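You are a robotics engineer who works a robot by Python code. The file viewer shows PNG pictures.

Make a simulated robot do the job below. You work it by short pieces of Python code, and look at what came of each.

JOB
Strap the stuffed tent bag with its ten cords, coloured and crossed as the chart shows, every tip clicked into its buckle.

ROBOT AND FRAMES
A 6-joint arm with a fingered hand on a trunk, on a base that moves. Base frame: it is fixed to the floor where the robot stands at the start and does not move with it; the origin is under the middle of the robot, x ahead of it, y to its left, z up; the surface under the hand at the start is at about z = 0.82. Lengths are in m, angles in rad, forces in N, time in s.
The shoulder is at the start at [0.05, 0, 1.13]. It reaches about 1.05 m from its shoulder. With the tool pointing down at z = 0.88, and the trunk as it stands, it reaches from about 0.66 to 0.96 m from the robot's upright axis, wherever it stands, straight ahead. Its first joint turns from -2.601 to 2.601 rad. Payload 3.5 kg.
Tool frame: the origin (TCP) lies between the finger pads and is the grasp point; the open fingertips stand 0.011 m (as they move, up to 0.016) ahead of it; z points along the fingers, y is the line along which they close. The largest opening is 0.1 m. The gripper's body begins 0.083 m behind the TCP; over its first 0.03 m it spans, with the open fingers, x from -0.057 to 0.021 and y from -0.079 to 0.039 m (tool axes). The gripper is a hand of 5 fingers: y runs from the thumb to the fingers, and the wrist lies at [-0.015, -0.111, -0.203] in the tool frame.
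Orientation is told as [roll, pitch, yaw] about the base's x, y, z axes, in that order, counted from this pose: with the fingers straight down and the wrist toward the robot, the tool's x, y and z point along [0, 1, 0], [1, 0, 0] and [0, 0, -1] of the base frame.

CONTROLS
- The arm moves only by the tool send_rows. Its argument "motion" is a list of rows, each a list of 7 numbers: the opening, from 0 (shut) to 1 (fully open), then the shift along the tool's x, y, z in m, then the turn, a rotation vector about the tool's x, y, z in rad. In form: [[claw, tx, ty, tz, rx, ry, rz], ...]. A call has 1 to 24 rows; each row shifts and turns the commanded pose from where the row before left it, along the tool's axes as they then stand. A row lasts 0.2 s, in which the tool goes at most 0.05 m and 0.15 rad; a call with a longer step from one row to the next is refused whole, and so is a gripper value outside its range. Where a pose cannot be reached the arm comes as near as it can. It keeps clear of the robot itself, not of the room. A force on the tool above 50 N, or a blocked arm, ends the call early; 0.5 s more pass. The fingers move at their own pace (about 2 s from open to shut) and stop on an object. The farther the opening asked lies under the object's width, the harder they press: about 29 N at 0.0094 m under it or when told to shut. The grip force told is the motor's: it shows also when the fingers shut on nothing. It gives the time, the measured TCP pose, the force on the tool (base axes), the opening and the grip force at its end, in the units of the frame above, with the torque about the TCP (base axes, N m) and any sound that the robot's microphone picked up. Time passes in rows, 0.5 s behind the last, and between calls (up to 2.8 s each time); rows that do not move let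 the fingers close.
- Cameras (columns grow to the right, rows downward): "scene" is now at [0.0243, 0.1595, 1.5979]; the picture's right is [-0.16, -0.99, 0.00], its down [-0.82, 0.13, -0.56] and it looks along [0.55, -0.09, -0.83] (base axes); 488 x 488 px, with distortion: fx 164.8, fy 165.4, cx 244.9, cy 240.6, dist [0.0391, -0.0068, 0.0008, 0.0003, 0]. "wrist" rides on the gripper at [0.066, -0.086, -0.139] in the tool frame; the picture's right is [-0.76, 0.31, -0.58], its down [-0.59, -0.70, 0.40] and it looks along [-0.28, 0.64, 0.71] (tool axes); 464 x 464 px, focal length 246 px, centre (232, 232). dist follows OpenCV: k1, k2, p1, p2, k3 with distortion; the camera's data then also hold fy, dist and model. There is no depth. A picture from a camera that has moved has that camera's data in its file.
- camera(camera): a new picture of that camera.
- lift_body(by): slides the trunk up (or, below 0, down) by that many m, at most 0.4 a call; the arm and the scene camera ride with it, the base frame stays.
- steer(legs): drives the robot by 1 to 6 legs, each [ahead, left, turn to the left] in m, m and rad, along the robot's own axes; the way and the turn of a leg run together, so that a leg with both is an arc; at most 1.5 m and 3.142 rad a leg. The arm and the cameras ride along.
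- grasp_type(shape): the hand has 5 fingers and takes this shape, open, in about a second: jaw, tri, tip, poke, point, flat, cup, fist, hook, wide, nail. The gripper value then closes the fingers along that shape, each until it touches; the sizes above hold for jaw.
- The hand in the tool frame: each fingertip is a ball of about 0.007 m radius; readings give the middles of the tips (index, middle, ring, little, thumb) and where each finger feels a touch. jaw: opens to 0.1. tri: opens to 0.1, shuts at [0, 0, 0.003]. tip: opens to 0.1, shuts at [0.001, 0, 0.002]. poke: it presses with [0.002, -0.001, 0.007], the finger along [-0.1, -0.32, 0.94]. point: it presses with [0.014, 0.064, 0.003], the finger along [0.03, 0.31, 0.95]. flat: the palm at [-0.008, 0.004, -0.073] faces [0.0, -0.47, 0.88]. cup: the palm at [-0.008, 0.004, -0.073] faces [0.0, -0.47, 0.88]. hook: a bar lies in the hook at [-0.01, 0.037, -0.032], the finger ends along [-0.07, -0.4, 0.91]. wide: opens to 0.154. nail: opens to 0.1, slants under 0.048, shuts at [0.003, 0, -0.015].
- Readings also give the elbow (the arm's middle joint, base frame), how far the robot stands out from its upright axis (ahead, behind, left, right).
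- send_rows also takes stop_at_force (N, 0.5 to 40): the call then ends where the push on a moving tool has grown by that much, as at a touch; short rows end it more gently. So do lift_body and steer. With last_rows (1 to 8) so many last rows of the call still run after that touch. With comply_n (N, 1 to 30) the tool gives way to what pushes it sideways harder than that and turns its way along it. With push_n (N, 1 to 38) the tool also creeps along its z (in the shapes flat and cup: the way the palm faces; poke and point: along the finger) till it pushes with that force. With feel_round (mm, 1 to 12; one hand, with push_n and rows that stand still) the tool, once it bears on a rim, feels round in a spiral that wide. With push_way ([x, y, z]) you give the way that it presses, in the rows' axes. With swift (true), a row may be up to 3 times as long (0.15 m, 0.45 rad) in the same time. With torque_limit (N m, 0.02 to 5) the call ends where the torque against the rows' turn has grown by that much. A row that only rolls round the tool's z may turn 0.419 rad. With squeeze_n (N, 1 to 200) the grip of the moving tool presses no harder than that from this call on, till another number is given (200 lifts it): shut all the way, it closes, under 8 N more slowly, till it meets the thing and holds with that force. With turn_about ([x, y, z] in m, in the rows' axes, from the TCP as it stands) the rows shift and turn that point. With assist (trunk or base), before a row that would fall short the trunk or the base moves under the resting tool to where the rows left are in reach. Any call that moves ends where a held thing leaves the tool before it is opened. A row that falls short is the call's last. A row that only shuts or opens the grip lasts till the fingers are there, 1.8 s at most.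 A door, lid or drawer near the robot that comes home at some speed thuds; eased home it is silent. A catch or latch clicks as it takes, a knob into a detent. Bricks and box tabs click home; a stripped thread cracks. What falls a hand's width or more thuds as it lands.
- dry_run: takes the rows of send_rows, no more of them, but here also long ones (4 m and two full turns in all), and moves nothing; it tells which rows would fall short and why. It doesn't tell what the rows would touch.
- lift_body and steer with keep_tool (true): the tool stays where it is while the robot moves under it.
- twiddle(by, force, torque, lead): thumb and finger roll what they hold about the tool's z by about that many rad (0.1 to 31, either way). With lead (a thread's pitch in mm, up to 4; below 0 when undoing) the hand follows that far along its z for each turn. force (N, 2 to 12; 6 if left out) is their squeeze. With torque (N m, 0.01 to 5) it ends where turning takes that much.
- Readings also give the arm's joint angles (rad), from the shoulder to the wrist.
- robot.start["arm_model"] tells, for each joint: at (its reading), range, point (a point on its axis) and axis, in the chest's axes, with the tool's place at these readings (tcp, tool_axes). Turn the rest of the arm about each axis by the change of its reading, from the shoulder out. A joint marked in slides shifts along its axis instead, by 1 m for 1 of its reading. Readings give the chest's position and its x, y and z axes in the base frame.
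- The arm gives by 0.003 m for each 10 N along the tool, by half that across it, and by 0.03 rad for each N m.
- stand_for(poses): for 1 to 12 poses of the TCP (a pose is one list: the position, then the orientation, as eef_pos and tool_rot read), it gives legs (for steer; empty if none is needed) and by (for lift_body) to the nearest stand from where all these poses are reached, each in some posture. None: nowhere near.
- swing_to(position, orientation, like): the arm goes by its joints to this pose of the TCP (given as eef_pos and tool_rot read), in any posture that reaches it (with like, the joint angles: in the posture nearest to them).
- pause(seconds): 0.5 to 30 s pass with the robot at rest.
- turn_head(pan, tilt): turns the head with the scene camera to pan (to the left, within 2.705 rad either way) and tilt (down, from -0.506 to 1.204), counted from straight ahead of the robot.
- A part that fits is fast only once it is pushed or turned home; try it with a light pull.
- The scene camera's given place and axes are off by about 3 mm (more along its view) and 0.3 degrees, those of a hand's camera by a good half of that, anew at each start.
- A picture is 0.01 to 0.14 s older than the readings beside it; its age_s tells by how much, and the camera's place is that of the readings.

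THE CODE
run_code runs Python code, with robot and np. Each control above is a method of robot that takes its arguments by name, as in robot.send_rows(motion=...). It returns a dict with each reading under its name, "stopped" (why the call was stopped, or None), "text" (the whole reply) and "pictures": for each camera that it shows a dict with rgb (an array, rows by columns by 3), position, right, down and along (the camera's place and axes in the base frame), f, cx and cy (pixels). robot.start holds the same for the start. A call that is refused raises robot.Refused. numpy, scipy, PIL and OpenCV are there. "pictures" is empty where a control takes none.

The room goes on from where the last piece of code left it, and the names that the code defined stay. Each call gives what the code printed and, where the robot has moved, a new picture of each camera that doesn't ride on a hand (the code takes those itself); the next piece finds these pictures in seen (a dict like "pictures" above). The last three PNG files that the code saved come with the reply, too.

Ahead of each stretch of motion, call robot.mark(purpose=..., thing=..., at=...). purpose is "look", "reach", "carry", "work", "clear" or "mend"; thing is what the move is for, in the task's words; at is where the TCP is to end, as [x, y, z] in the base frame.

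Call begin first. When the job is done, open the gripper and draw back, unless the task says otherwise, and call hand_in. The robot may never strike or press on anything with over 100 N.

Request:
begin()

```text
The code runs in /workdir/runs/start0.
time_s: 0.0
eef_pos: [0.7392, -0.0693, 1.1937]
tool_rot: [-0.001, 0.001, -0.001]
ft_force: [0.2, 0.4, -0.5]
wrist_torque: [0.01, -0.03, 0.0]
gripper_width: 0.0997
finger_force: 0.1
shape: jaw
fingertips: [[0.0059, 0.055, -0.0002], [-0.0113, 0.0561, 0.0037], [-0.0291, 0.0573, -0.0002], [-0.0436, 0.0529, -0.0204], [0.0001, -0.0576, 0.0034]]
joint angles: [0.147, 1.998, 0.0, 0.162, 0.091, -1.36, -0.136]
elbow: [0.5391, -0.074, 1.3541]
trunk travel left (down, up): [-0.625, 0.085]
robot x, y, heading: [-0.0011, -0.0003, 0.001]
stands out: [0.81, 0.31, 0.31, 0.31]
chest position: [0.0003, 0.0012, 1.129]
chest axes: [[1.0, 0.0, 0.0005], [0.0, 1.0, -0.0005], [-0.0005, 0.0005, 1.0]]
head pan, tilt: [-0.159, 0.976]
at 0 s; pictures: scene
```

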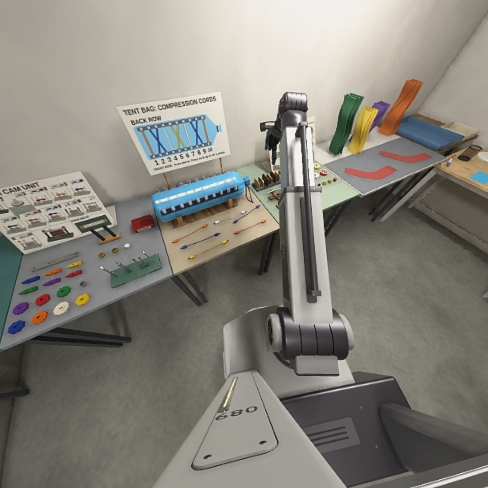

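```python
import numpy as np, cv2
from PIL import Image
print(robot.start.keys())
for k,v in robot.start.items():
    if k not in('pictures',): print(k, v)
p=robot.start['pictures']
for k in p: print(k,{a:b for a,b in p[k].items() if a!='rgb'})
def save(rgb,name,box=None,s=1):
    im=Image.fromarray(rgb)
    if box: im=im.crop(box)
    im=im.resize((int(im.width*s),int(im.height*s)),Image.BICUBIC)
    im.save(name)
save(p['scene']['rgb'],'a.png',(100,80,300,280),5)
w=robot.camera(camera='wrist')
print(w.keys()); print(w['text'])
save(w['pictures']['wrist']['rgb'],'b.png',None,2)
```

```text
dict_keys(['stopped', 'text', 'time_s', 'eef_pos', 'tool_rot', 'ft_force', 'wrist_torque', 'gripper_width', 'finger_force', 'shape', 'fingertips', 'joint angles', 'elbow', 'trunk travel left (down, up)', 'robot x, y, heading', 'stands out', 'chest position', 'chest axes', 'head pan, tilt', 'pictures', 'arm_model'])
stopped None
text time_s: 0.0
eef_pos: [0.7392, -0.0693, 1.1937]
tool_rot: [-0.001, 0.001, -0.001]
ft_force: [0.2, 0.4, -0.5]
wrist_torque: [0.01, -0.03, 0.0]
gripper_width: 0.0997
finger_force: 0.1
shape: jaw
fingertips: [[0.0059, 0.055, -0.0002], [-0.0113, 0.0561, 0.0037], [-0.0291, 0.0573, -0.0002], [-0.0436, 0.0529, -0.0204], [0.0001, -0.0576, 0.0034]]
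joint angles: [0.147, 1.998, 0.0, 0.162, 0.091, -1.36, -0.136]
elbow: [0.5391, -0.074, 1.3541]
trunk travel left (down, up): [-0.625, 0.085]
robot x, y, heading: [-0.0011, -0.0003, 0.001]
stands out: [0.81, 0.31, 0.31, 0.31]
chest position: [0.0003, 0.0012, 1.129]
chest axes: [[1.0, 0.0, 0.0005], [0.0, 1.0, -0.0005], [-0.0005, 0.0005, 1.0]]
head pan, tilt: [-0.159, 0.976]
time_s 0.0
eef_pos [0.7392, -0.0693, 1.1937]
tool_rot [-0.001, 0.001, -0.001]
ft_force [0.2, 0.4, -0.5]
wrist_torque [0.01, -0.03, 0.0]
gripper_width 0.0997
finger_force 0.1
shape jaw
fingertips [[0.0059, 0.055, -0.0002], [-0.0113, 0.0561, 0.0037], [-0.0291, 0.0573, -0.0002], [-0.0436, 0.0529, -0.0204], [0.0001, -0.0576, 0.0034]]
joint angles [0.147, 1.998, 0.0, 0.162, 0.091, -1.36, -0.136]
elbow [0.5391, -0.074, 1.3541]
trunk travel left (down, up) [-0.625, 0.085]
robot x, y, heading [-0.0011, -0.0003, 0.001]
stands out [0.81, 0.31, 0.31, 0.31]
chest position [0.0003, 0.0012, 1.129]
chest axes [[1.0, 0.0, 0.0005], [0.0, 1.0, -0.0005], [-0.0005, 0.0005, 1.0]]
head pan, tilt [-0.159, 0.976]
arm_model {'at': [0.14661, 1.99875, 0.0, 0.16232, 0.09006, -1.35909, -0.13648], 'range': [[-2.56563, 2.56563], [0.66323, 2.40855], [0.0, 0.0], [0.0, 0.33161], [-2.86234, 2.86234], [-2.00713, 2.00713], [-3.00197, 3.00197]], 'point': [[0.0505, -0.0005, -0.1297], [0.0506, -0.0005, 0.0003], [0.3747, -0.0484, 0.1495], [0.5389, -0.0727, 0.225], [0.5389, -0.0727, 0.225], [0.6289, -0.086, 0.2665], [0.668, -0.086, 0.2146]], 'axis': [[-0.0005, 0.0005, -1.0], [-0.146, -0.9893, -0.0004], [0.0, 0.0, 0.0], [0.9003, -0.1331, 0.4145], [0.9003, -0.1331, 0.4145], [-0.1086, -0.9907, -0.0822], [0.6013, 0.0004, -0.799]], 'slides': [False, False, False, True, False, False, False], 'tcp': [0.74, -0.0709, 0.0635], 'tool_axes': [[-0.0001, 1.0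, 0.0004], [1.0, 0.0001, -0.0006], [-0.0006, 0.0004, -1.0]]}
scene {'position': array([0.0243, 0.1595, 1.5979]), 'right': array([-1.589e-01, -9.873e-01,  4.000e-04]), 'down': array([-0.8175,  0.1313, -0.5607]), 'along': array([ 0.5536, -0.0894, -0.828 ]), 'f': 164.8, 'cx': 244.9, 'cy': 240.6, 'fy': 165.4, 'dist': array([ 0.0391, -0.0068,  0.0008,  0.0003,  0.    ]), 'model': 'radial', 'age_s': 0.041}
wrist {'position': array([ 0.6529, -0.0032,  1.332 ]), 'right': array([ 0.3069, -0.7559,  0.5783]), 'down': array([-0.7032, -0.5896, -0.3975]), 'along': array([ 0.6413, -0.2847, -0.7124]), 'f': 246.3, 'cx': 232.0, 'cy': 232.0, 'age_s': 0.013}
dict_keys(['stopped', 'text', 'taken', 'pictures'])
taken
at 0 s; pictures: a.png, b.png
```

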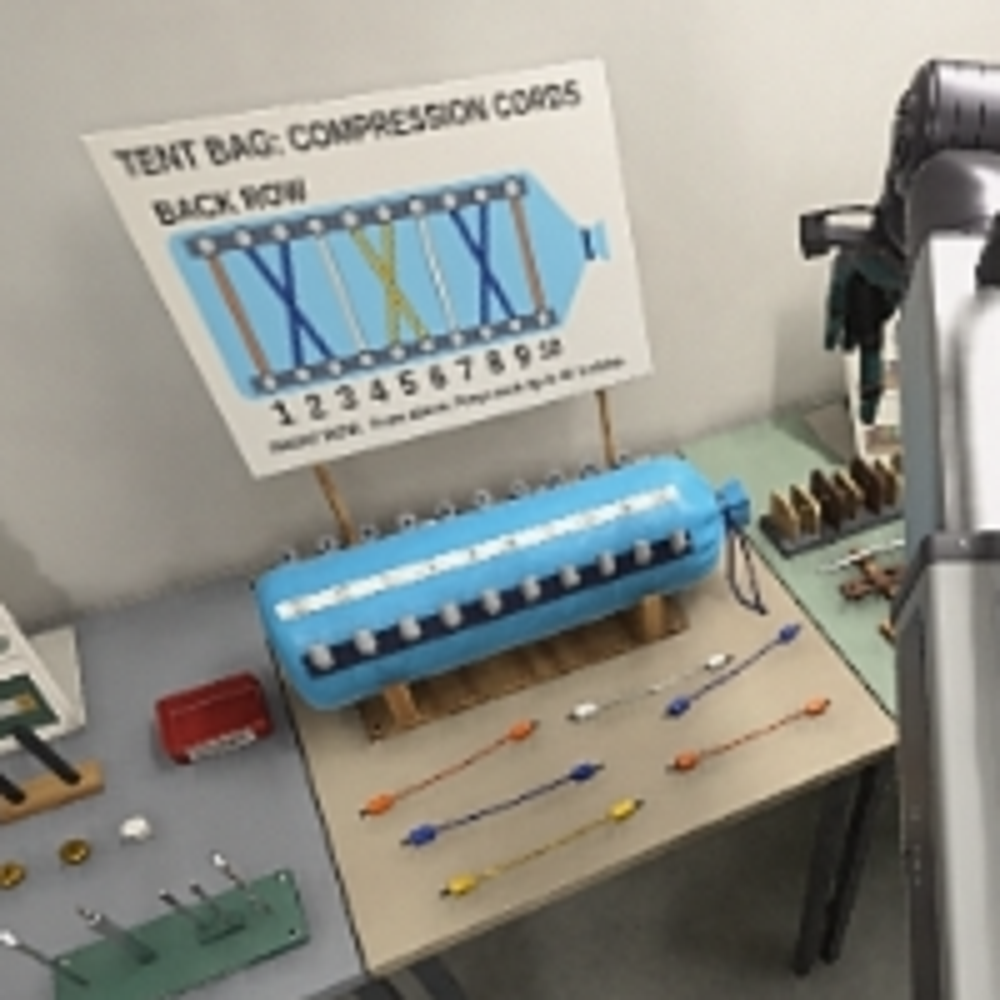

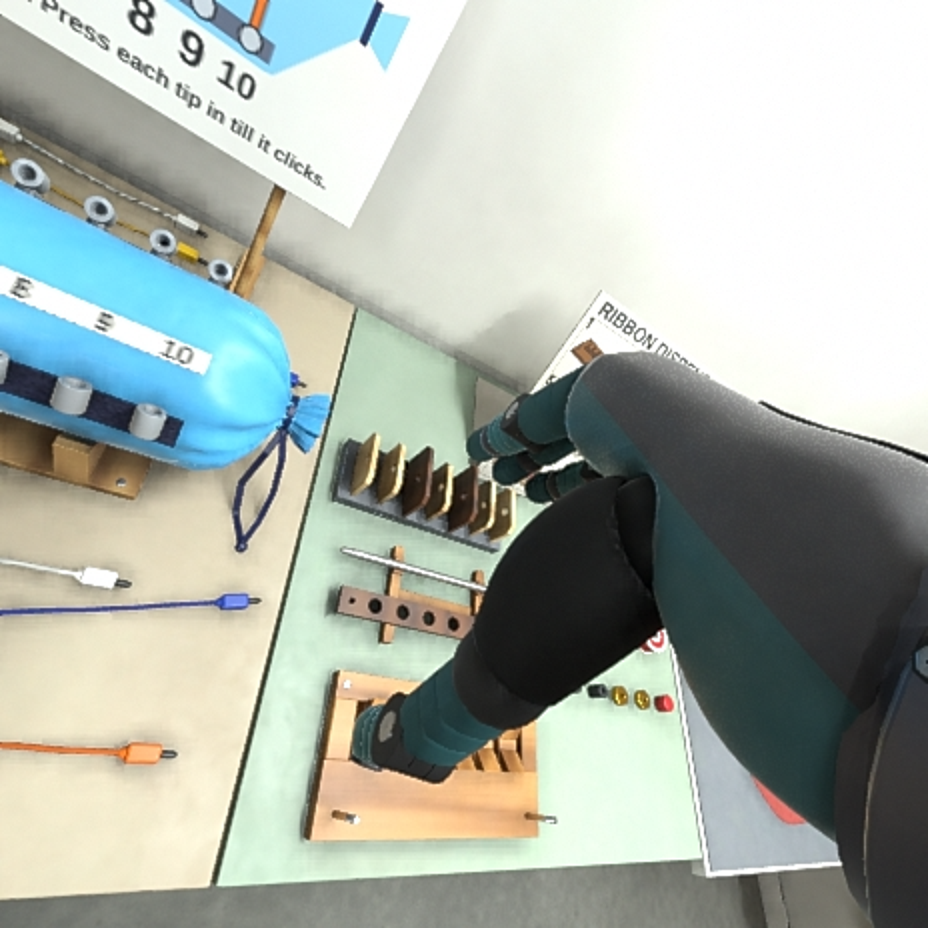

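```python
from scipy.spatial.transform import Rotation as Rot
np.set_printoptions(precision=4,suppress=True,linewidth=150)
def ray(c,u,v):
    if 'dist' in c:
        K=np.array([[c['f'],0,c['cx']],[0,c.get('fy',c['f']),c['cy']],[0,0,1.]])
        x,y=cv2.undistortPoints(np.array([[[u,v]]],float),K,np.array(c['dist'],float))[0,0]
    else:
        x=(u-c['cx'])/c['f']; y=(v-c['cy'])/c['f']
    d=np.array(c['right'])*x+np.array(c['down'])*y+np.array(c['along'])
    return np.array(c['position']),d/np.linalg.norm(d)
def onz(c,u,v,z):
    o,d=ray(c,u,v); return o+d*(z-o[2])/d[2]
def proj(c,P):
    P=np.atleast_2d(P)-np.array(c['position'])
    X=np.stack([P@c['right'],P@c['down'],P@c['along']],1)
    K=np.array([[c['f'],0,c['cx']],[0,c.get('fy',c['f']),c['cy']],[0,0,1.]])
    uv,_=cv2.projectPoints(X,np.zeros(3),np.zeros(3),K,np.array(c.get('dist',np.zeros(5)),float))
    return uv[:,0]
def tri(obs):
    A=np.zeros((3,3));b=np.zeros(3)
    rs=[ray(*o) for o in obs]
    for o,d in rs:
        M=np.eye(3)-np.outer(d,d);A+=M;b+=M@o
    P=np.linalg.solve(A,b)
    return P,[float(np.linalg.norm(np.cross(P-o,d))) for o,d in rs]
S0=p['scene'];W0=w['pictures']['wrist']
def s5(u,v): return (S0,100+(u+.5)/5-.5,80+(v+.5)/5-.5)
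def w2(u,v): return (W0,(u+.5)/2-.5,(v+.5)/2-.5)
print('orange',tri([s5(818,707),w2(143,752)]))
print('blue',tri([s5(789,633),w2(234,601)]))
print('white',tri([s5(717,661),w2(99,577)]))
print('F10',tri([s5(680,541),w2(148,421)]))
print('F9',tri([s5(645,552),w2(71,395)]))
print('B10',tri([s5(622,462),w2(220,271)]))
print('lab10',tri([s5(662,495),w2(177,354)]))
print('table corner',tri([s5(893,742),w2(214,884)]))
print('table back corner',tri([s5(680,448),w2(356,308)]))
print('chart corner',tri([s5(652,376),w2(349,227)]))
for n,(u,v) in dict(tfl=(370,975),tfr=(893,742),o1=(378,802),o2=(522,730),b1=(420,835),b2=(584,772),y1=(460,885),y2=(624,808)).items():
    print(n,onz(*s5(u,v),0.825))
save(W0['rgb'],'b.png',(0,40,180,260),5)
save(S0['rgb'],'a.png',(110,85,240,180),8)
```

```text
orange (array([ 0.6643, -0.0561,  0.8279]), [0.0012606506442365574, 0.0012606506442366296])
blue (array([ 0.7918, -0.0468,  0.8302]), [0.00026045068214262815, 0.00026045068214251615])
white (array([0.7554, 0.054 , 0.8326]), [0.00017898583839787336, 0.00017898583839790532])
F10 (array([0.8317, 0.0858, 0.9607]), [0.0006038209090019171, 0.0006038209090020661])
F9 (array([0.816 , 0.129 , 0.9629]), [0.000632529306030135, 0.0006325293060300981])
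B10 (array([0.9873, 0.1383, 0.9653]), [0.0016155852725998484, 0.0016155852725998684])
lab10 (array([0.8707, 0.0989, 0.9957]), [0.0011218730890154554, 0.0011218730890154805])
table corner (array([ 0.61  , -0.1493,  0.8115]), [0.009269059561917412, 0.009269059561917444])
table back corner (array([1.1987, 0.0438, 0.8429]), [0.0005259357024172501, 0.0005259357024171708])
chart corner (array([1.1017, 0.0845, 1.0086]), [0.0008417581300335121, 0.0008417581300334121])
tfl [0.3977 0.4555 0.825 ]
tfr [ 0.5989 -0.1343  0.825 ]
o1 [0.6076 0.4636 0.825 ]
o2 [0.6874 0.3019 0.825 ]
b1 [0.5555 0.4153 0.825 ]
b2 [0.613  0.2323 0.825 ]
y1 [0.4853 0.3709 0.825 ]
y2 [0.5554 0.191  0.825 ]
at 0 s; pictures: b.png, a.png
```

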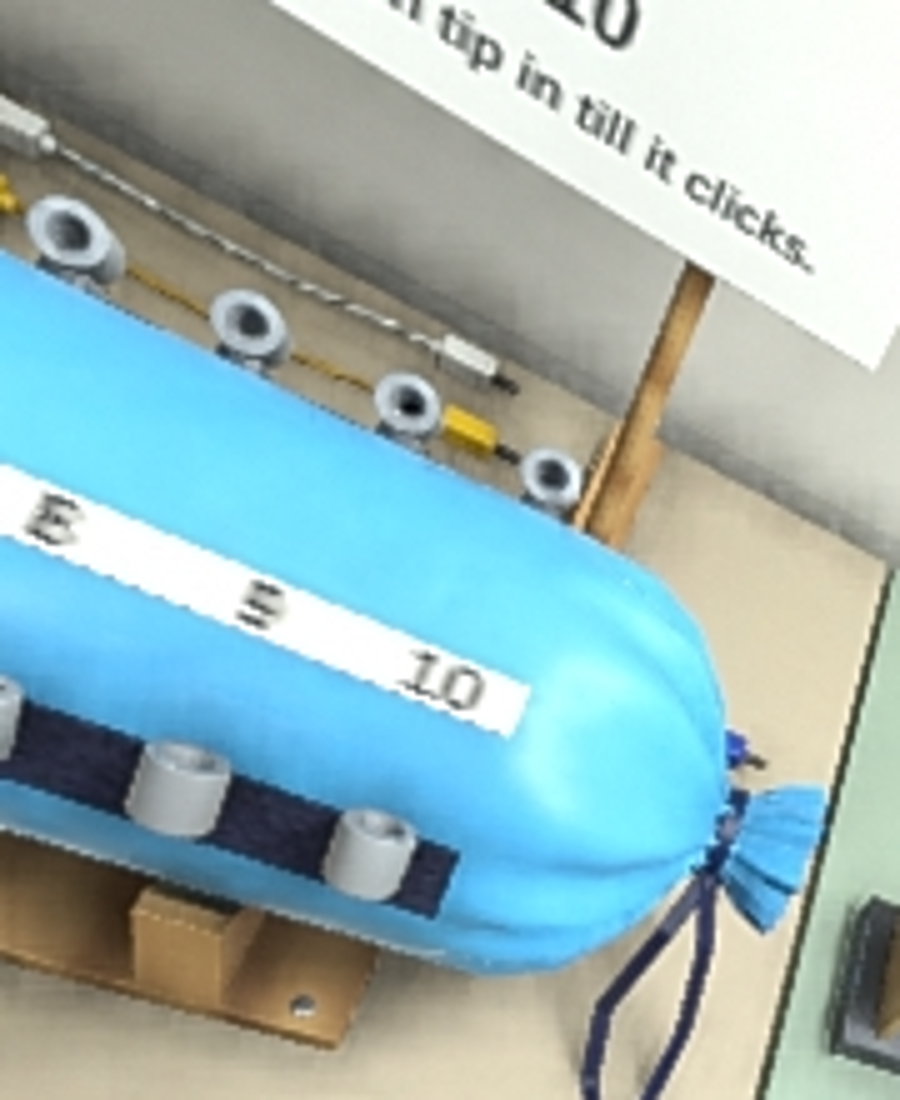

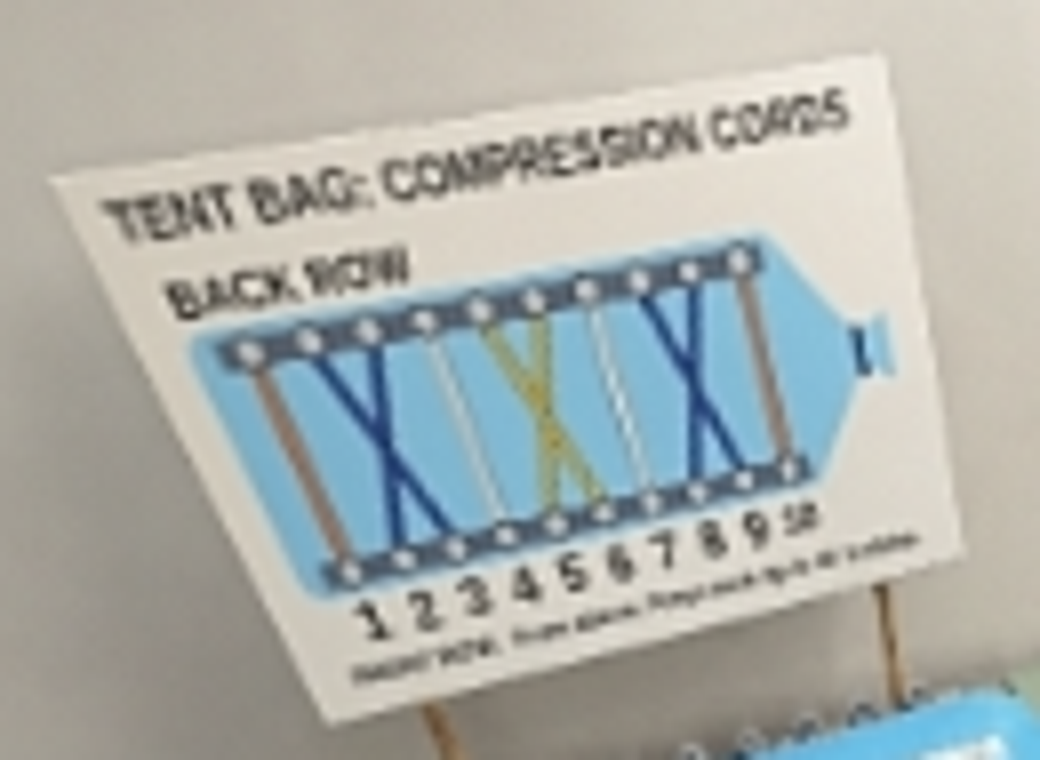

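```python
robot.mark(purpose='reach',thing='orange cord',at=[0.722,0.173,1.194])
r=robot.steer(legs=[[0,0,0.329]])
print(r['text'])
r=robot.grasp_type(shape='tip')
print(r['text'])
PICS={'S0':S0,'W0':W0}
def cam(name,which='wrist'):
    c=robot.camera(camera=which)['pictures'][which]; PICS[name]=c; return c
W1=cam('W1'); S1=cam('S1','scene')
save(W1['rgb'],'a.png',None,2.5)
save(S1['rgb'],'b.png',(130,70,350,290),5)
```

```text
time_s: 1.3
eef_pos: [0.7207, 0.1774, 1.194]
tool_rot: [-0.004, -0.001, 0.336]
ft_force: [-0.8, 0.2, -0.4]
wrist_torque: [0.03, 0.03, -0.03]
gripper_width: 0.0997
finger_force: 0.1
shape: jaw
fingertips: [[0.0059, 0.055, -0.0002], [-0.0113, 0.0561, 0.0037], [-0.0291, 0.0573, -0.0002], [-0.0436, 0.0529, -0.0204], [0.0001, -0.0576, 0.0034]]
joint angles: [0.145, 1.998, 0.0, 0.162, 0.087, -1.358, -0.136]
elbow: [0.5329, 0.1115, 1.3551]
trunk travel left (down, up): [-0.625, 0.085]
robot x, y, heading: [0.0022, 0.0004, 0.331]
stands out: [0.81, 0.329, 0.31, 0.316]
chest position: [0.0, 0.001, 1.129]
chest axes: [[0.9446, 0.3283, 0.0007], [-0.3283, 0.9446, -0.0005], [-0.0008, 0.0003, 1.0]]
head pan, tilt: [-0.159, 0.976]
time_s: 2.2
eef_pos: [0.7207, 0.1761, 1.1933]
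tool_rot: [-0.002, -0.003, 0.334]
ft_force: [0.8, 0.4, 0.8]
wrist_torque: [0.01, 0.01, 0.01]
gripper_width: 0.0995
finger_force: 0.1
shape: tip
fingertips: [[0.0019, 0.0546, -0.0005], [-0.0086, -0.0104, -0.0304], [-0.0245, -0.0158, -0.035], [-0.0337, -0.0146, -0.0418], [0.0001, -0.0576, 0.0034]]
joint angles: [0.145, 1.998, 0.0, 0.162, 0.089, -1.358, -0.136]
elbow: [0.5321, 0.108, 1.3559]
trunk travel left (down, up): [-0.625, 0.085]
robot x, y, heading: [0.0022, 0.0004, 0.329]
stands out: [0.803, 0.329, 0.31, 0.316]
chest position: [0.0001, 0.001, 1.129]
chest axes: [[0.9449, 0.3275, 0.0006], [-0.3275, 0.9449, -0.0005], [-0.0007, 0.0003, 1.0]]
head pan, tilt: [-0.159, 0.976]
at 2 s; pictures: scene, a.png, b.png
```

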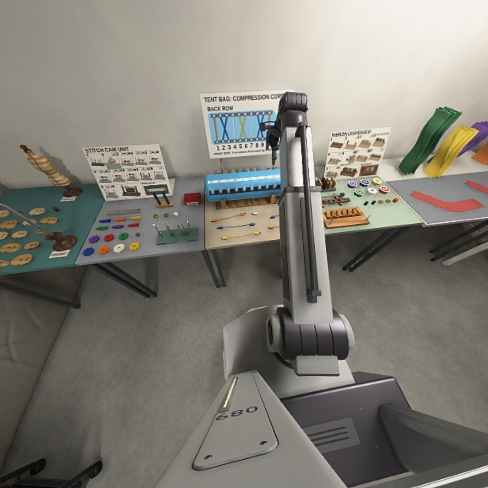

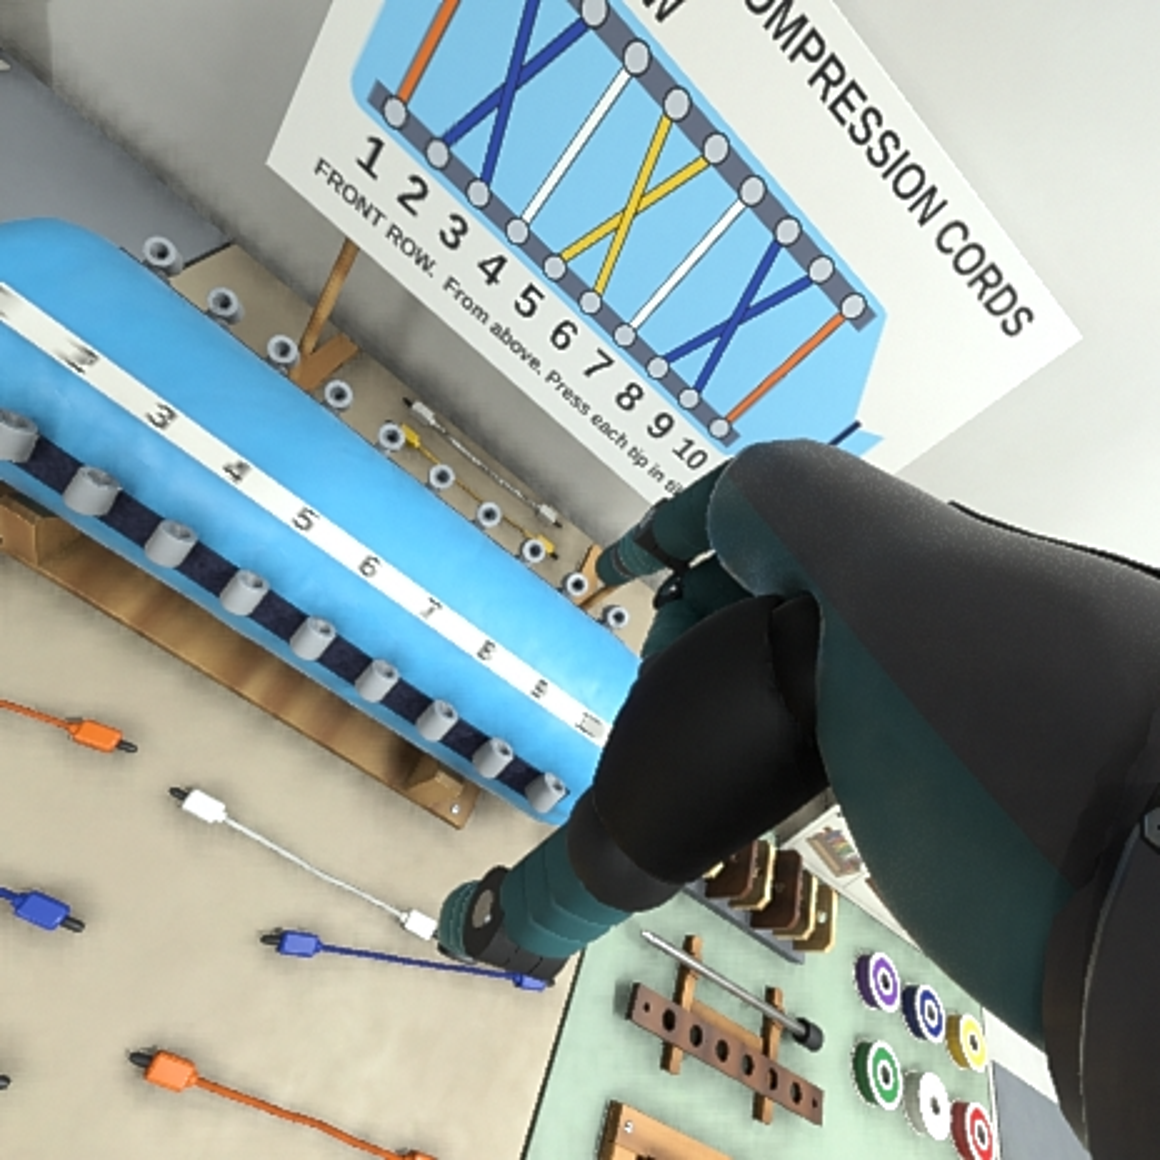

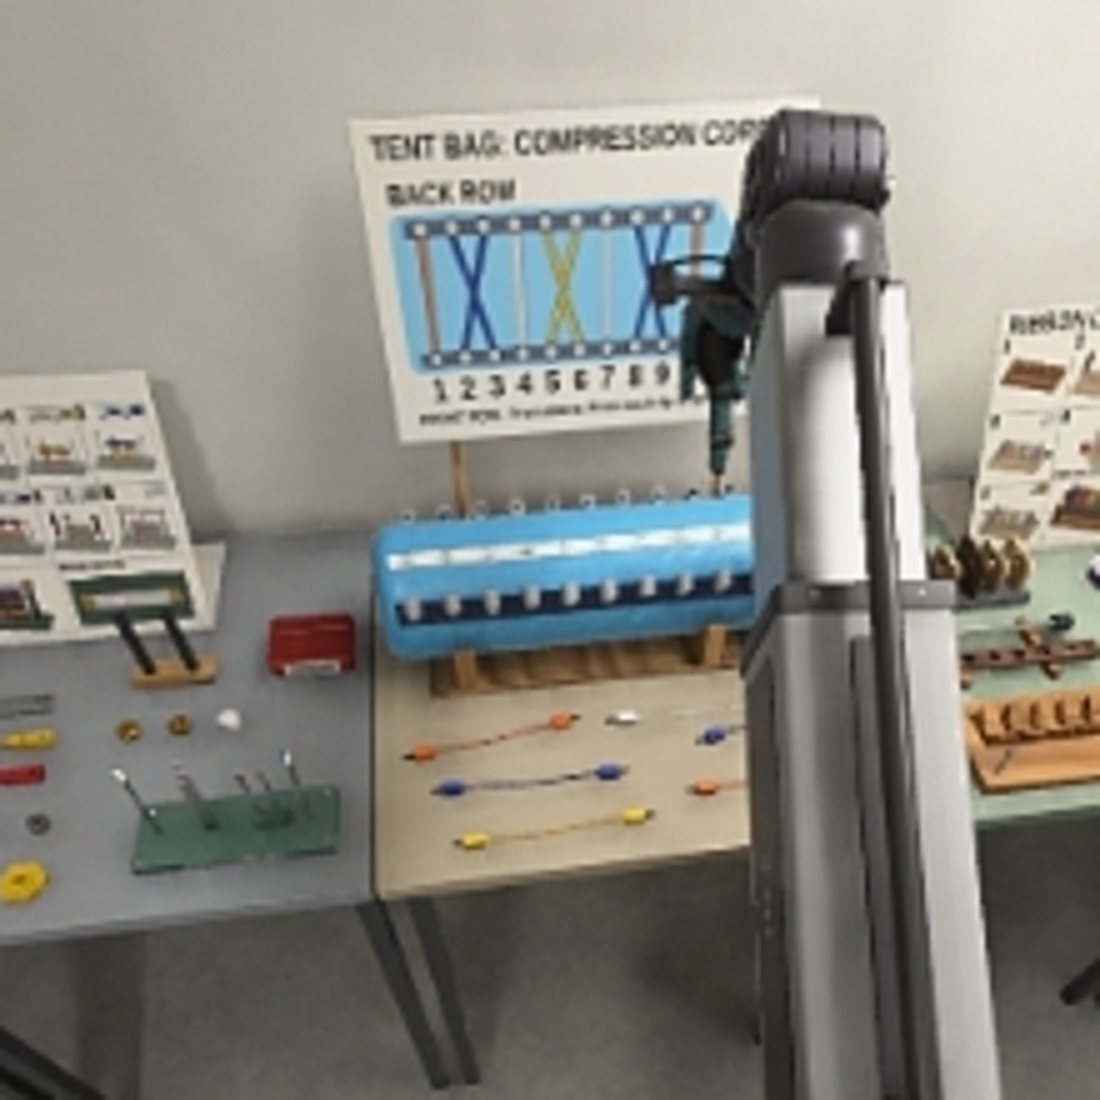

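```python
from PIL import ImageDraw
def zoom(c,name,box,s,pts=None,grid=10,gamma=1.0,lines=None):
    rgb=c['rgb']
    if gamma!=1: rgb=(255*(rgb/255.)**gamma).astype(np.uint8)
    im=Image.fromarray(rgb).crop(box); im=im.resize((int(im.width*s),int(im.height*s)),Image.BICUBIC)
    d=ImageDraw.Draw(im)
    f=lambda u,v:((u-box[0]+.5)*s-.5,(v-box[1]+.5)*s-.5)
    if grid:
        for u in range(-(-box[0]//grid)*grid,box[2],grid):
            x,_=f(u,0); d.line([x,0,x,6],fill=(255,0,0)); d.text((x+2,6),str(u),fill=(255,0,0))
        for v in range(-(-box[1]//grid)*grid,box[3],grid):
            _,y=f(0,v); d.line([0,y,6,y],fill=(255,0,0)); d.text((8,y-5),str(v),fill=(255,0,0))
    if pts is not None:
        for u,v in pts:
            x,y=f(u,v); d.ellipse([x-2,y-2,x+2,y+2],fill=(255,0,255))
    if lines is not None:
        for L in lines:
            col=(255,0,255)
            if isinstance(L,tuple): L,col=L
            d.line([f(u,v) for u,v in L],fill=col,width=1)
    if name: im.save(name)
    return im
zoom(W1,'a.png',(140,0,360,190),5)
zoom(W1,'b.png',(40,80,270,270),5)
zoom(W1,'c.png',(0,150,240,350),5)
```

```text
at 2 s; pictures: a.png, b.png, c.png
```

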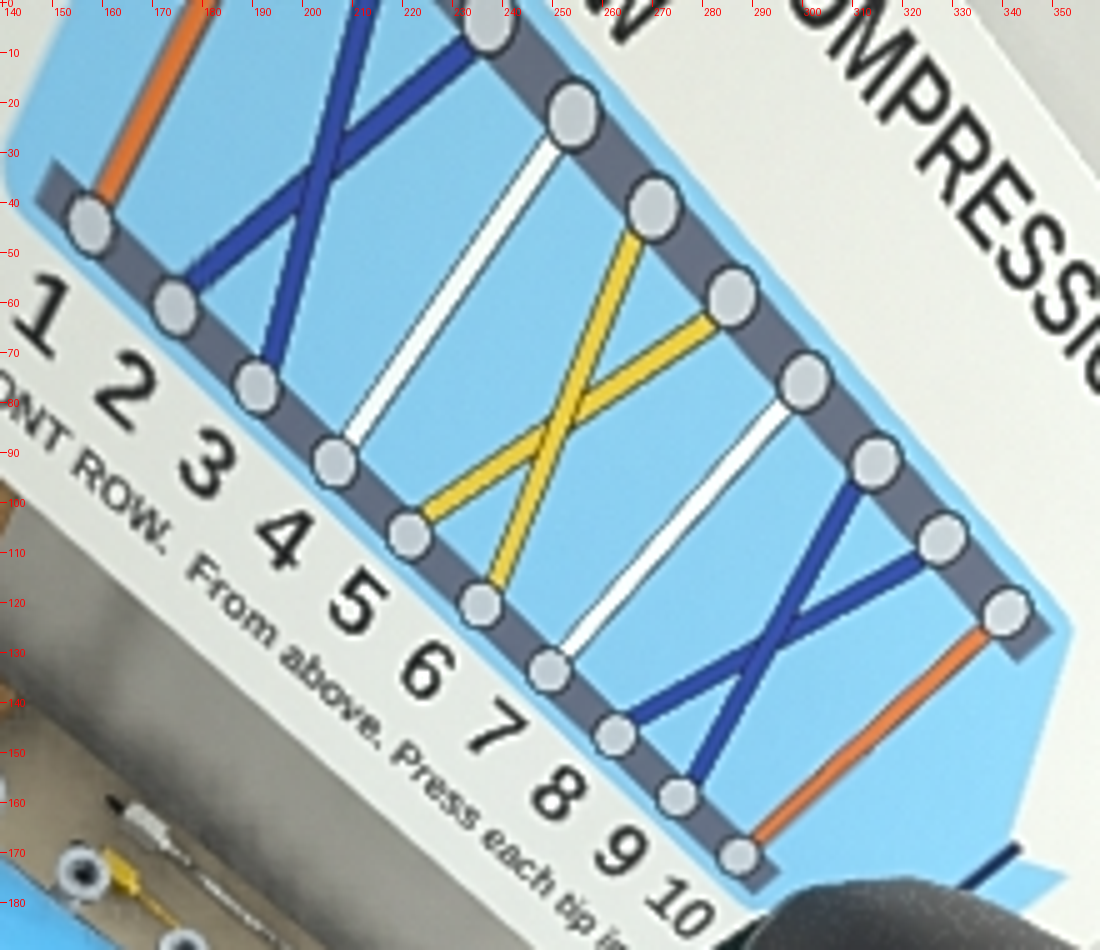

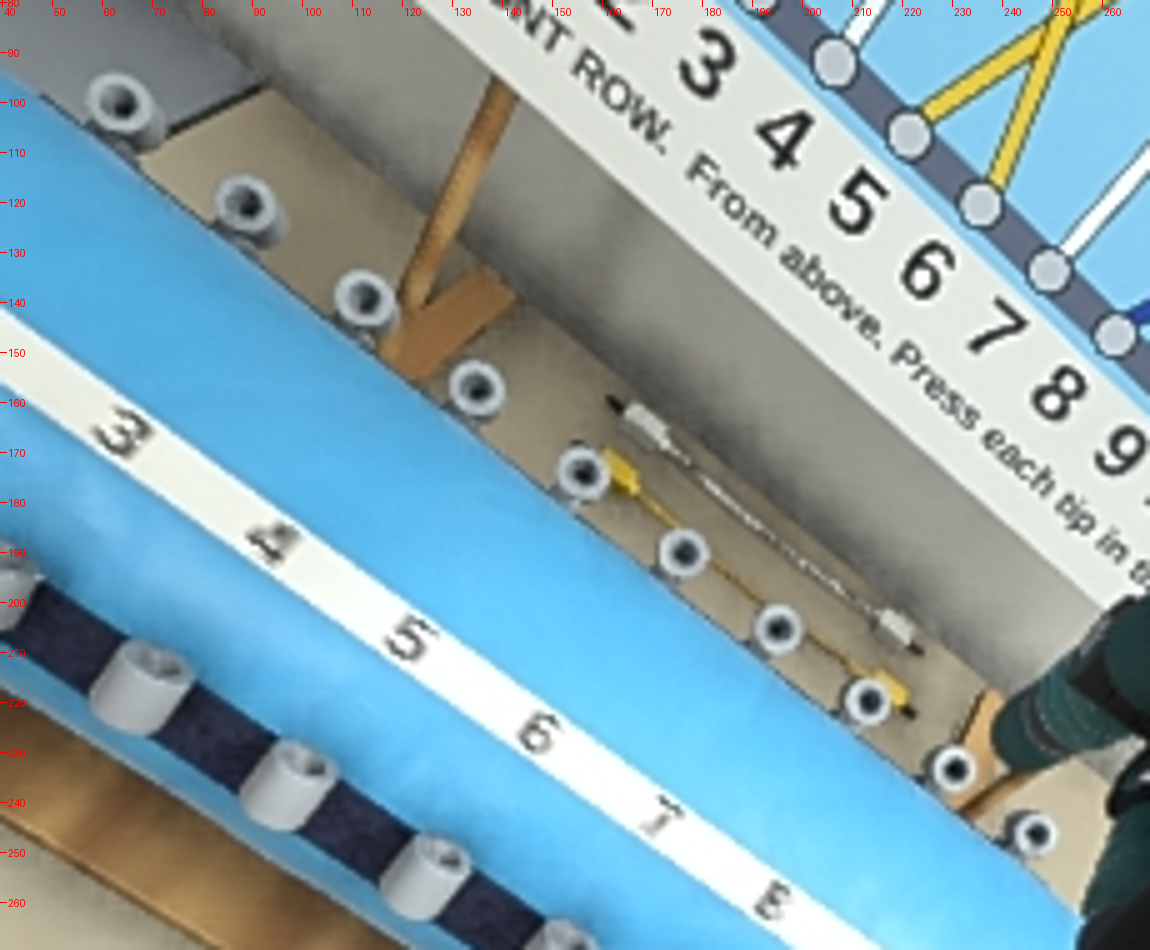

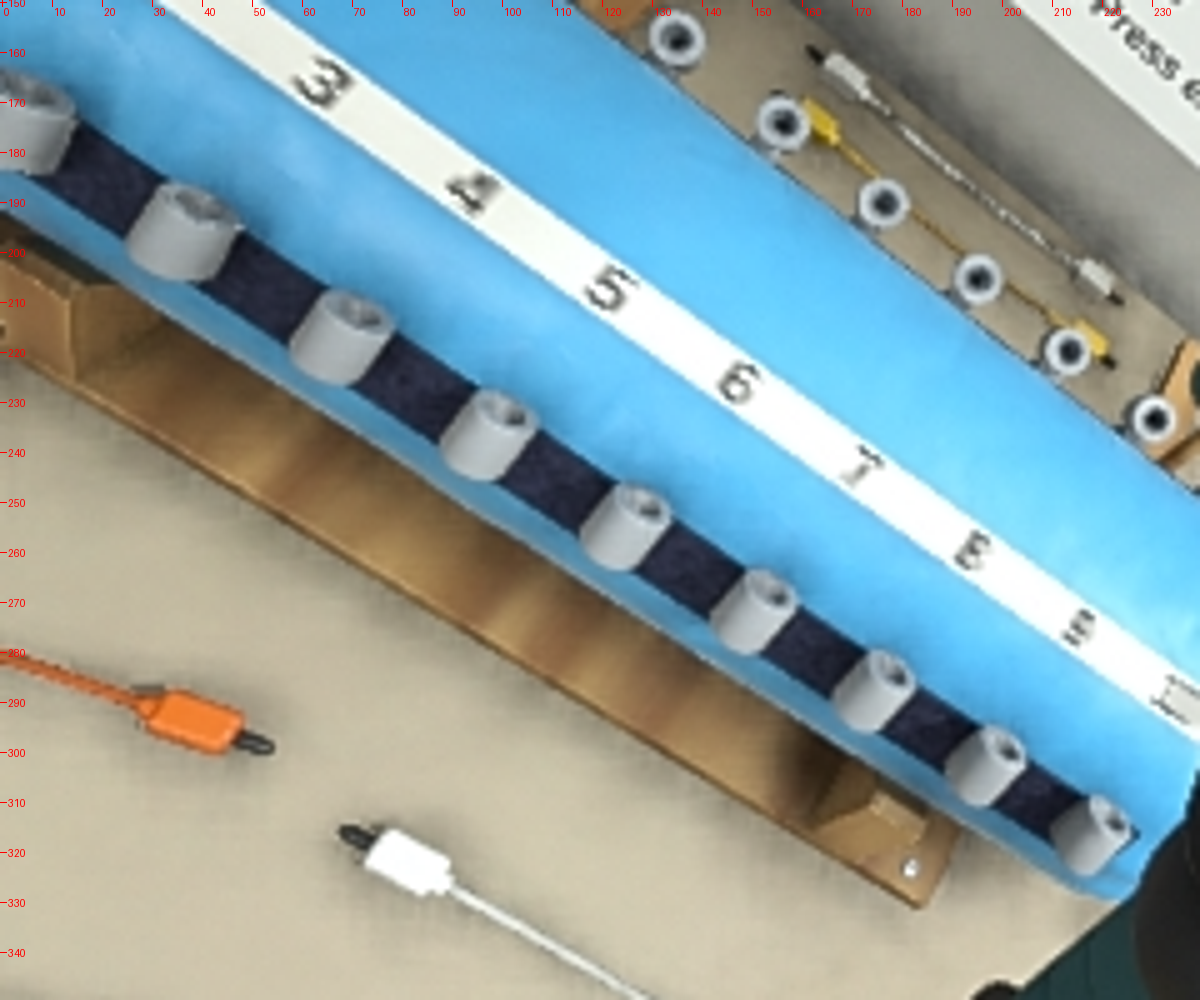

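```python
def zp(c,box,s,x,y): return (c,box[0]+(x+.5)/s-.5,box[1]+(y+.5)/s-.5)
b1=lambda x,y:zp(W1,(40,80),5,x,y)
c1=lambda x,y:zp(W1,(0,150),5,x,y)
w0=lambda x,y:zp(W0,(0,40),5,x,y)
f1=lambda x,y:zp(W1,(0,0),2.5,x,y)
Bpx1=[(119,101),(245,202),(364,297),(476,388),(582,472),(683,552),(778,629),(869,701),(953,769),(1035,834)]
Bpx0={7:(68,231),8:(248,321),9:(407,404),10:(550,477)}
for k,v in Bpx0.items(): print('B',k,tri([b1(*Bpx1[k-1]),w0(*v)]))
print('F9',tri([c1(1000,748),w0(187,757)]))
print('F10',tri([c1(1108,815),w0(381,826)]))
print('white back R',tri([b1(896,630),w0(469,356)]))
print('white back L',tri([b1(645,424),w0(22,122)]))
print('yellow back R',tri([b1(893,690),w0(470,427)]))
print('chart 10',tri([zp(W1,(140,0),5,738,856),w2(251,38)]))
print('chart 9',tri([zp(W1,(140,0),5,678,796),w2(204,6)]))
s1=lambda x,y:zp(S1,(130,70),5,x,y)
print('chart BL',tri([f1(267,163),s1(402,443),s5(254,477)]))
print('chart TR',tri([f1(1082,337),s1(820,97),s5(601,58)]))
print('blue L',tri([f1(298,943),s1(712,736),s5(678,706)]))
print('orange L',tri([f1(170,1071),s1(705,789),s5(684,761)]))
print('blue R',tri([f1(531,981),w2(234,601),s5(789,633)]))
print('white R',tri([f1(419,923),w2(99,577),s5(717,661)]))
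print('screw',tri([c1(910,868),w0(303,1005)]))
print('lab9',tri([c1(1078,628),w0(260,603)]))
print('lab8',tri([c1(973,551),w0(52,520)]))
print('table back L',onz(*b1(265,87),0.822))
print('table back R',onz(*w0(888,567),0.822))
zoom(W1,'a.png',(0,270,240,464),5)
zoom(W0,'b.png',(0,260,160,400),7)
```

```text
B 7 (array([0.9424, 0.2682, 0.9672]), [9.50652769601035e-05, 9.506527696004276e-05])
B 8 (array([0.9569, 0.2243, 0.9673]), [0.00011498504756104764, 0.00011498504756094281])
B 9 (array([0.9719, 0.1811, 0.9656]), [9.265318461982622e-05, 9.265318462000237e-05])
B 10 (array([0.9857, 0.1372, 0.966 ]), [0.00032469285834169705, 0.0003246928583414855])
F9 (array([0.8224, 0.1326, 0.9675]), [0.0005933345086389593, 0.0005933345086390191])
F10 (array([0.8384, 0.0887, 0.9659]), [9.82966495222899e-05, 9.829664952229784e-05])
white back R (array([1.1372, 0.2532, 0.8298]), [0.0010171337521166022, 0.0010171337521164136])
white back L (array([1.0943, 0.4283, 0.8156]), [0.0008895154363470142, 0.0008895154363468274])
yellow back R (array([1.1011, 0.226 , 0.8322]), [0.00041734459707823337, 0.00041734459707848653])
chart 10 (array([1.0845, 0.2107, 1.0924]), [0.00039052035527094086, 0.00039052035527100944])
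chart 9 (array([1.0753, 0.2441, 1.091 ]), [0.000533129185438414, 0.0005331291854381833])
chart BL (array([0.9439, 0.556 , 1.0136]), [0.0025155181595095466, 0.0006003211512343805, 0.0028021814502677566])
chart TR (array([1.1889, 0.1058, 1.2976]), [0.0015911535194896606, 0.00029403822067729636, 0.001611611800171577])
blue L (array([0.6908, 0.1122, 0.8286]), [0.0008281861293984806, 0.0016164490178614684, 0.0011434800137518127])
orange L (array([0.6056, 0.1143, 0.8289]), [0.001427022018787494, 0.0017651500186878742, 0.0020620931092895475])
blue R (array([ 0.7913, -0.0466,  0.8303]), [0.0007922145162262471, 0.0005364538898792289, 0.0004465495677815554])
white R (array([0.7557, 0.0547, 0.8311]), [0.0015863748000336077, 0.00037712437838577345, 0.0012592819901558168])
screw (array([0.8318, 0.0955, 0.8294]), [0.00022878596270456105, 0.0002287859627045737])
lab9 (array([0.8628, 0.1458, 0.9868]), [0.00035765965749340393, 0.0003576596574930317])
lab8 (array([0.8483, 0.1893, 0.9869]), [0.0002063830197294294, 0.0002063830197295684])
table back L [1.0246 0.659  0.822 ]
table back R [1.2236 0.0487 0.822 ]
at 2 s; pictures: a.png, b.png
```

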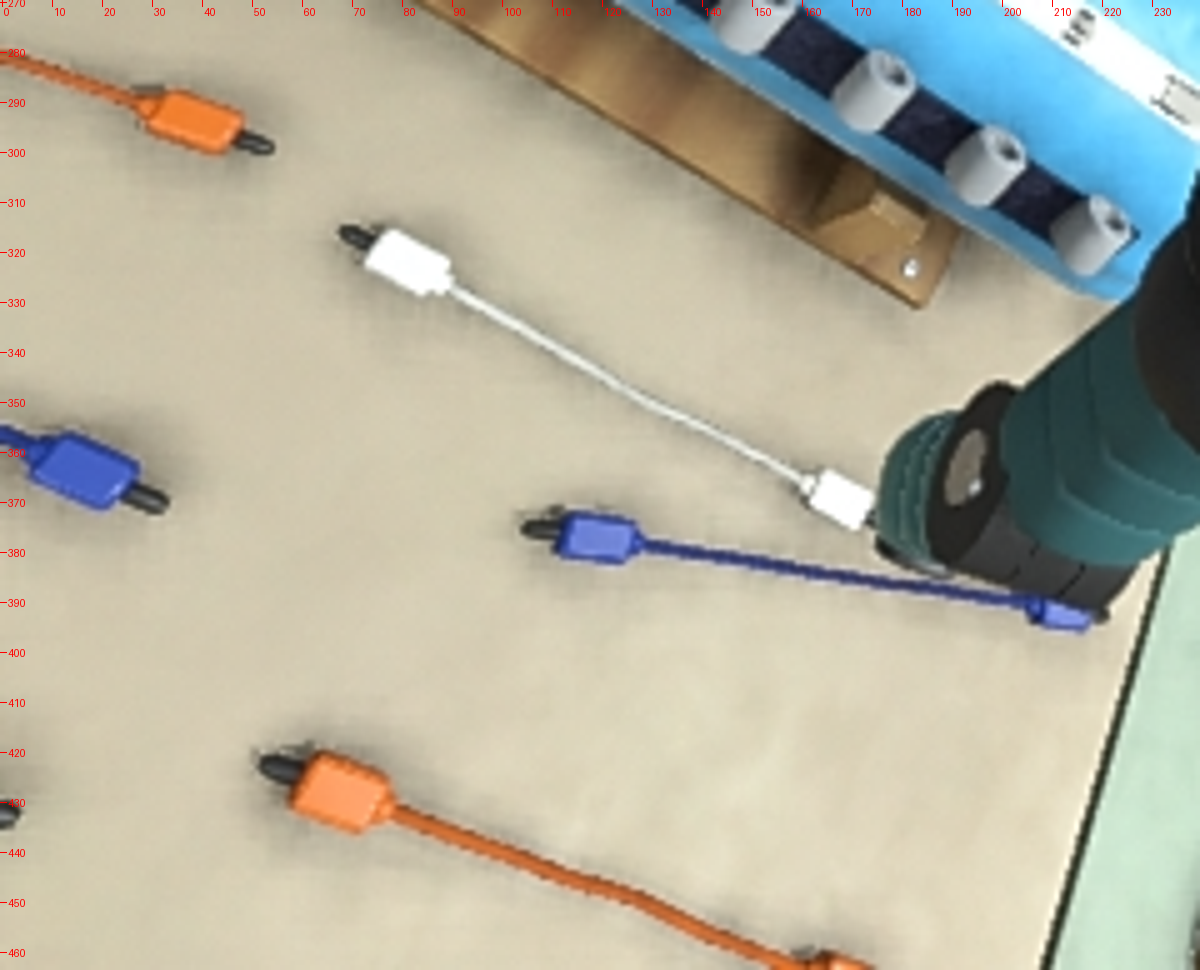

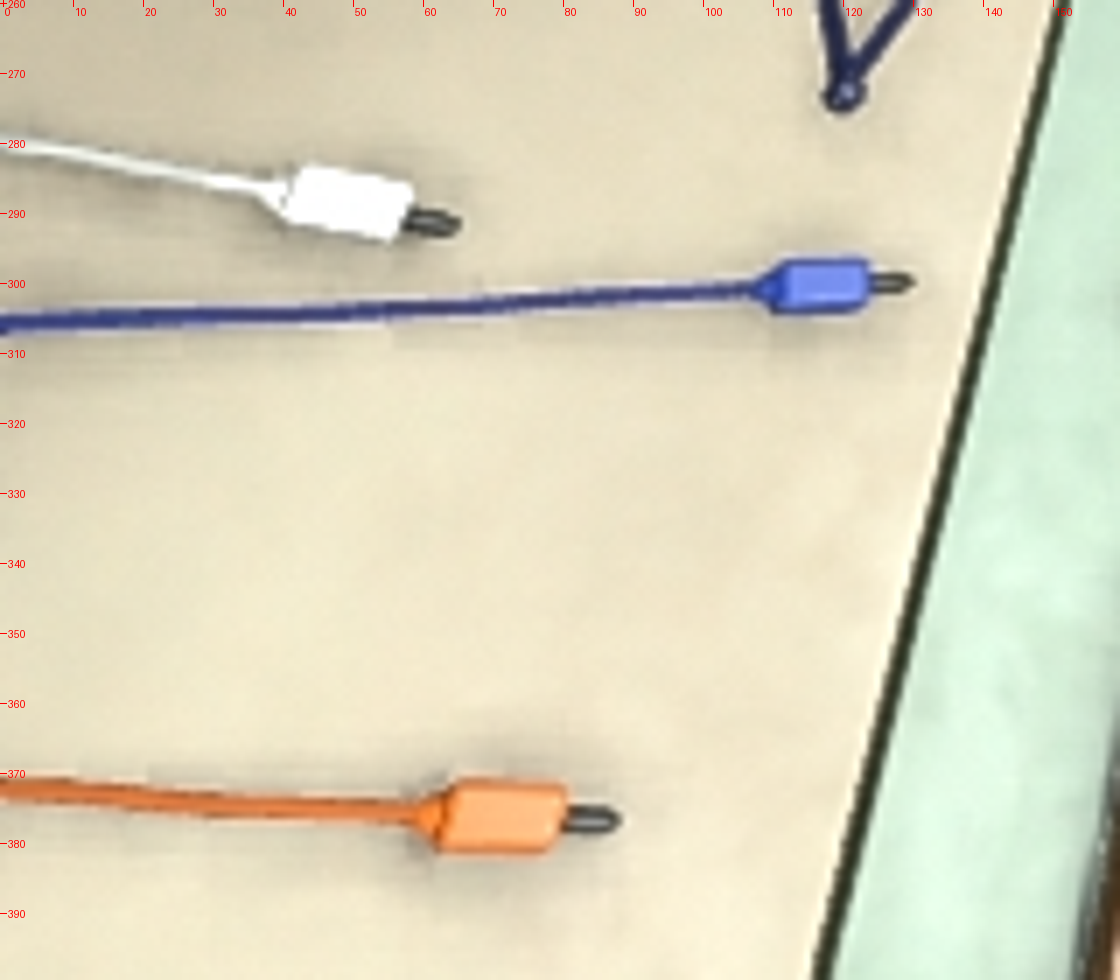

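```python
Bw=np.array([onz(*b1(*q),0.9665) for q in Bpx1]); print(Bw)
k=np.arange(10); A=np.stack([np.ones(10),k-4.5],1); co=np.linalg.lstsq(A,Bw,rcond=None)[0]; print(co,np.linalg.norm(co[1]),np.arctan2(co[1,0],-co[1,1]))
Fpx1=[None,(40,105),(200,208),(358,316),(503,412),(642,507),(769,594),(889,672),(1000,748),(1108,815)]
Fw=np.array([onz(*c1(*q),0.9665) for q in Fpx1[1:]]); print(Fw)
co2=np.linalg.lstsq(A[1:],Fw,rcond=None)[0]; print(co2,np.linalg.norm(co2[1]),np.arctan2(co2[1,0],-co2[1,1]))
TH=0.321
RT=Rot.from_euler('z',TH).as_matrix()
OT=(co[0]+co2[0])/2; OT[2]=0
toT=lambda P:(np.asarray(P)-OT)@RT
toW=lambda P:np.asarray(P)@RT.T+OT
print(OT); print(toT(Bw)); print(toT(Fw))
for n,P in dict(wbR=[1.1372,0.2532,0.8298],wbL=[1.0943,0.4283,0.8156],ybR=[1.1011,0.226,0.8322],c10=[1.0845,0.2107,1.0924],cBL=[0.9439,0.556,1.0136],cBR=[1.1017,0.0845,1.0086],cTR=[1.1889,0.1058,1.2976],tbL=[1.0246,0.659,0.822],tbR=[1.2236,0.0487,0.822],lab9=[0.8628,0.1458,0.9868],screw=[0.8318,0.0955,0.8294],robot=[0,0,0],tfl=[0.3977,0.4555,0.825],tfr=[0.5989,-0.1343,0.825]).items(): print(n,toT(P))
print('blue behind',toT(onz(*w0(738,748),0.828)),toT(onz(*w0(765,763),0.828)))
print('posts',toT(onz(*b1(410,300),0.835)),toT(onz(*w0(605,535),0.835)))
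print('foot',[toT(onz(*b1(*q),0.83)) for q in [(487,268),(520,297),(380,340),(420,380),(990,690)]])
```

```text
[[0.8575 0.5323 0.9665]
 [0.8717 0.4883 0.9665]
 [0.8861 0.4444 0.9665]
 [0.8999 0.4    0.9665]
 [0.9144 0.3564 0.9665]
 [0.929  0.3125 0.9665]
 [0.9429 0.2683 0.9665]
 [0.9575 0.2243 0.9665]
 [0.9711 0.1811 0.9665]
 [0.9856 0.1373 0.9665]]
[[ 0.9216  0.3345  0.9665]
 [ 0.0142 -0.0439  0.    ]] 0.046157104045194276 0.31358923817126283
[[0.7233 0.4352 0.9665]
 [0.7374 0.3951 0.9665]
 [0.7514 0.3508 0.9665]
 [0.7657 0.3079 0.9665]
 [0.7799 0.263  0.9665]
 [0.7937 0.2191 0.9665]
 [0.8085 0.1759 0.9665]
 [0.8223 0.1324 0.9665]
 [0.8382 0.0889 0.9665]]
[[ 0.7729  0.2849  0.9665]
 [ 0.0143 -0.0435  0.    ]] 0.04581081385129377 0.31683142423935995
[0.8472 0.3097 0.    ]
[[ 0.08    0.208   0.9665]
 [ 0.0796  0.1618  0.9665]
 [ 0.0793  0.1156  0.9665]
 [ 0.0785  0.0691  0.9665]
 [ 0.0784  0.0231  0.9665]
 [ 0.0784 -0.0231  0.9665]
 [ 0.0777 -0.0695  0.9665]
 [ 0.0777 -0.1158  0.9665]
 [ 0.077  -0.1611  0.9665]
 [ 0.0769 -0.2073  0.9665]]
[[-0.078   0.1582  0.9665]
 [-0.0773  0.1157  0.9665]
 [-0.078   0.0692  0.9665]
 [-0.0779  0.024   0.9665]
 [-0.0786 -0.023   0.9665]
 [-0.0794 -0.0691  0.9665]
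 [-0.0789 -0.1147  0.9665]
 [-0.0796 -0.1604  0.9665]
 [-0.0783 -0.2067  0.9665]]
wbR [ 0.2573 -0.1451  0.8298]
wbL [0.2719 0.0346 0.8156]
ybR [ 0.2145 -0.1595  0.8322]
c10 [ 0.1939 -0.1688  1.0924]
cBL [0.1694 0.2032 1.0136]
cBR [ 0.1704 -0.294   1.0086]
cTR [ 0.2599 -0.3013  1.2976]
tbL [0.2785 0.2755 0.822 ]
tbR [ 0.2748 -0.3664  0.822 ]
lab9 [-0.037  -0.1604  0.9868]
screw [-0.0822 -0.1984  0.8294]
robot [-0.9017 -0.0266  0.    ]
tfl [-0.3806  0.2802  0.825 ]
tfr [-0.3758 -0.343   0.825 ]
blue behind [ 0.105  -0.3155  0.828 ] [ 0.1031 -0.3295  0.828 ]
posts [0.2143 0.1514 0.835 ] [ 0.1869 -0.228   0.835 ]
foot [array([0.2715, 0.1431, 0.83  ]), array([0.2705, 0.1221, 0.83  ]), array([0.1861, 0.1469, 0.83  ]), array([0.1818, 0.1219, 0.83  ]), array([ 0.2669, -0.2137,  0.83  ])]
at 2 s; pictures: none, as the robot has not moved
```

```python
TH=0.315
RT=Rot.from_euler('z',TH).as_matrix()
OT=np.array([0.8472,0.3097,0.])
def camT(c):
    d=dict(c); d['position']=toT(c['position'])
    for k in('right','down','along'): d[k]=np.asarray(c[k])@RT
    return d
def sockY(k): return (5.5-k)*0.046
def circ(c,a,r,n=40):
    a=np.asarray(a)/np.linalg.norm(a); u=np.cross(a,[0,1,0.01]);u/=np.linalg.norm(u);v=np.cross(a,u)
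    t=np.linspace(0,2*np.pi,n); return np.asarray(c)+r*(np.outer(np.cos(t),u)+np.outer(np.sin(t),v))
SP=dict(x=0.0783,z=0.9665,tilt=np.radians(38),R=0.0095,L=0.018)
def sock(side,k,P=None):
    P=P or SP; s=1 if side=='B' else -1
    return np.array([s*P['x'],sockY(k),P['z']]),np.array([s*np.sin(P['tilt']),0,-np.cos(P['tilt'])])
def socklines(c,P=None):
    P=P or SP; L=[]
    for side in 'FB':
        for k in range(1,11):
            m,d=sock(side,k,P)
            for C in(circ(m,d,P['R']),circ(m+d*P['L'],d,P['R'])):
                if np.all((C-c['position'])@c['along']>0.02): L.append(proj(c,C))
    return L
T1=camT(W1);T0=camT(W0)
zoom(T1,'a.png',(50,200,170,290),9,lines=socklines(T1))
zoom(T1,'b.png',(50,85,170,185),9,lines=socklines(T1))
zoom(T0,'c.png',(0,70,130,230),7,lines=socklines(T0))
```

```text
at 2 s; pictures: a.png, b.png, c.png
```

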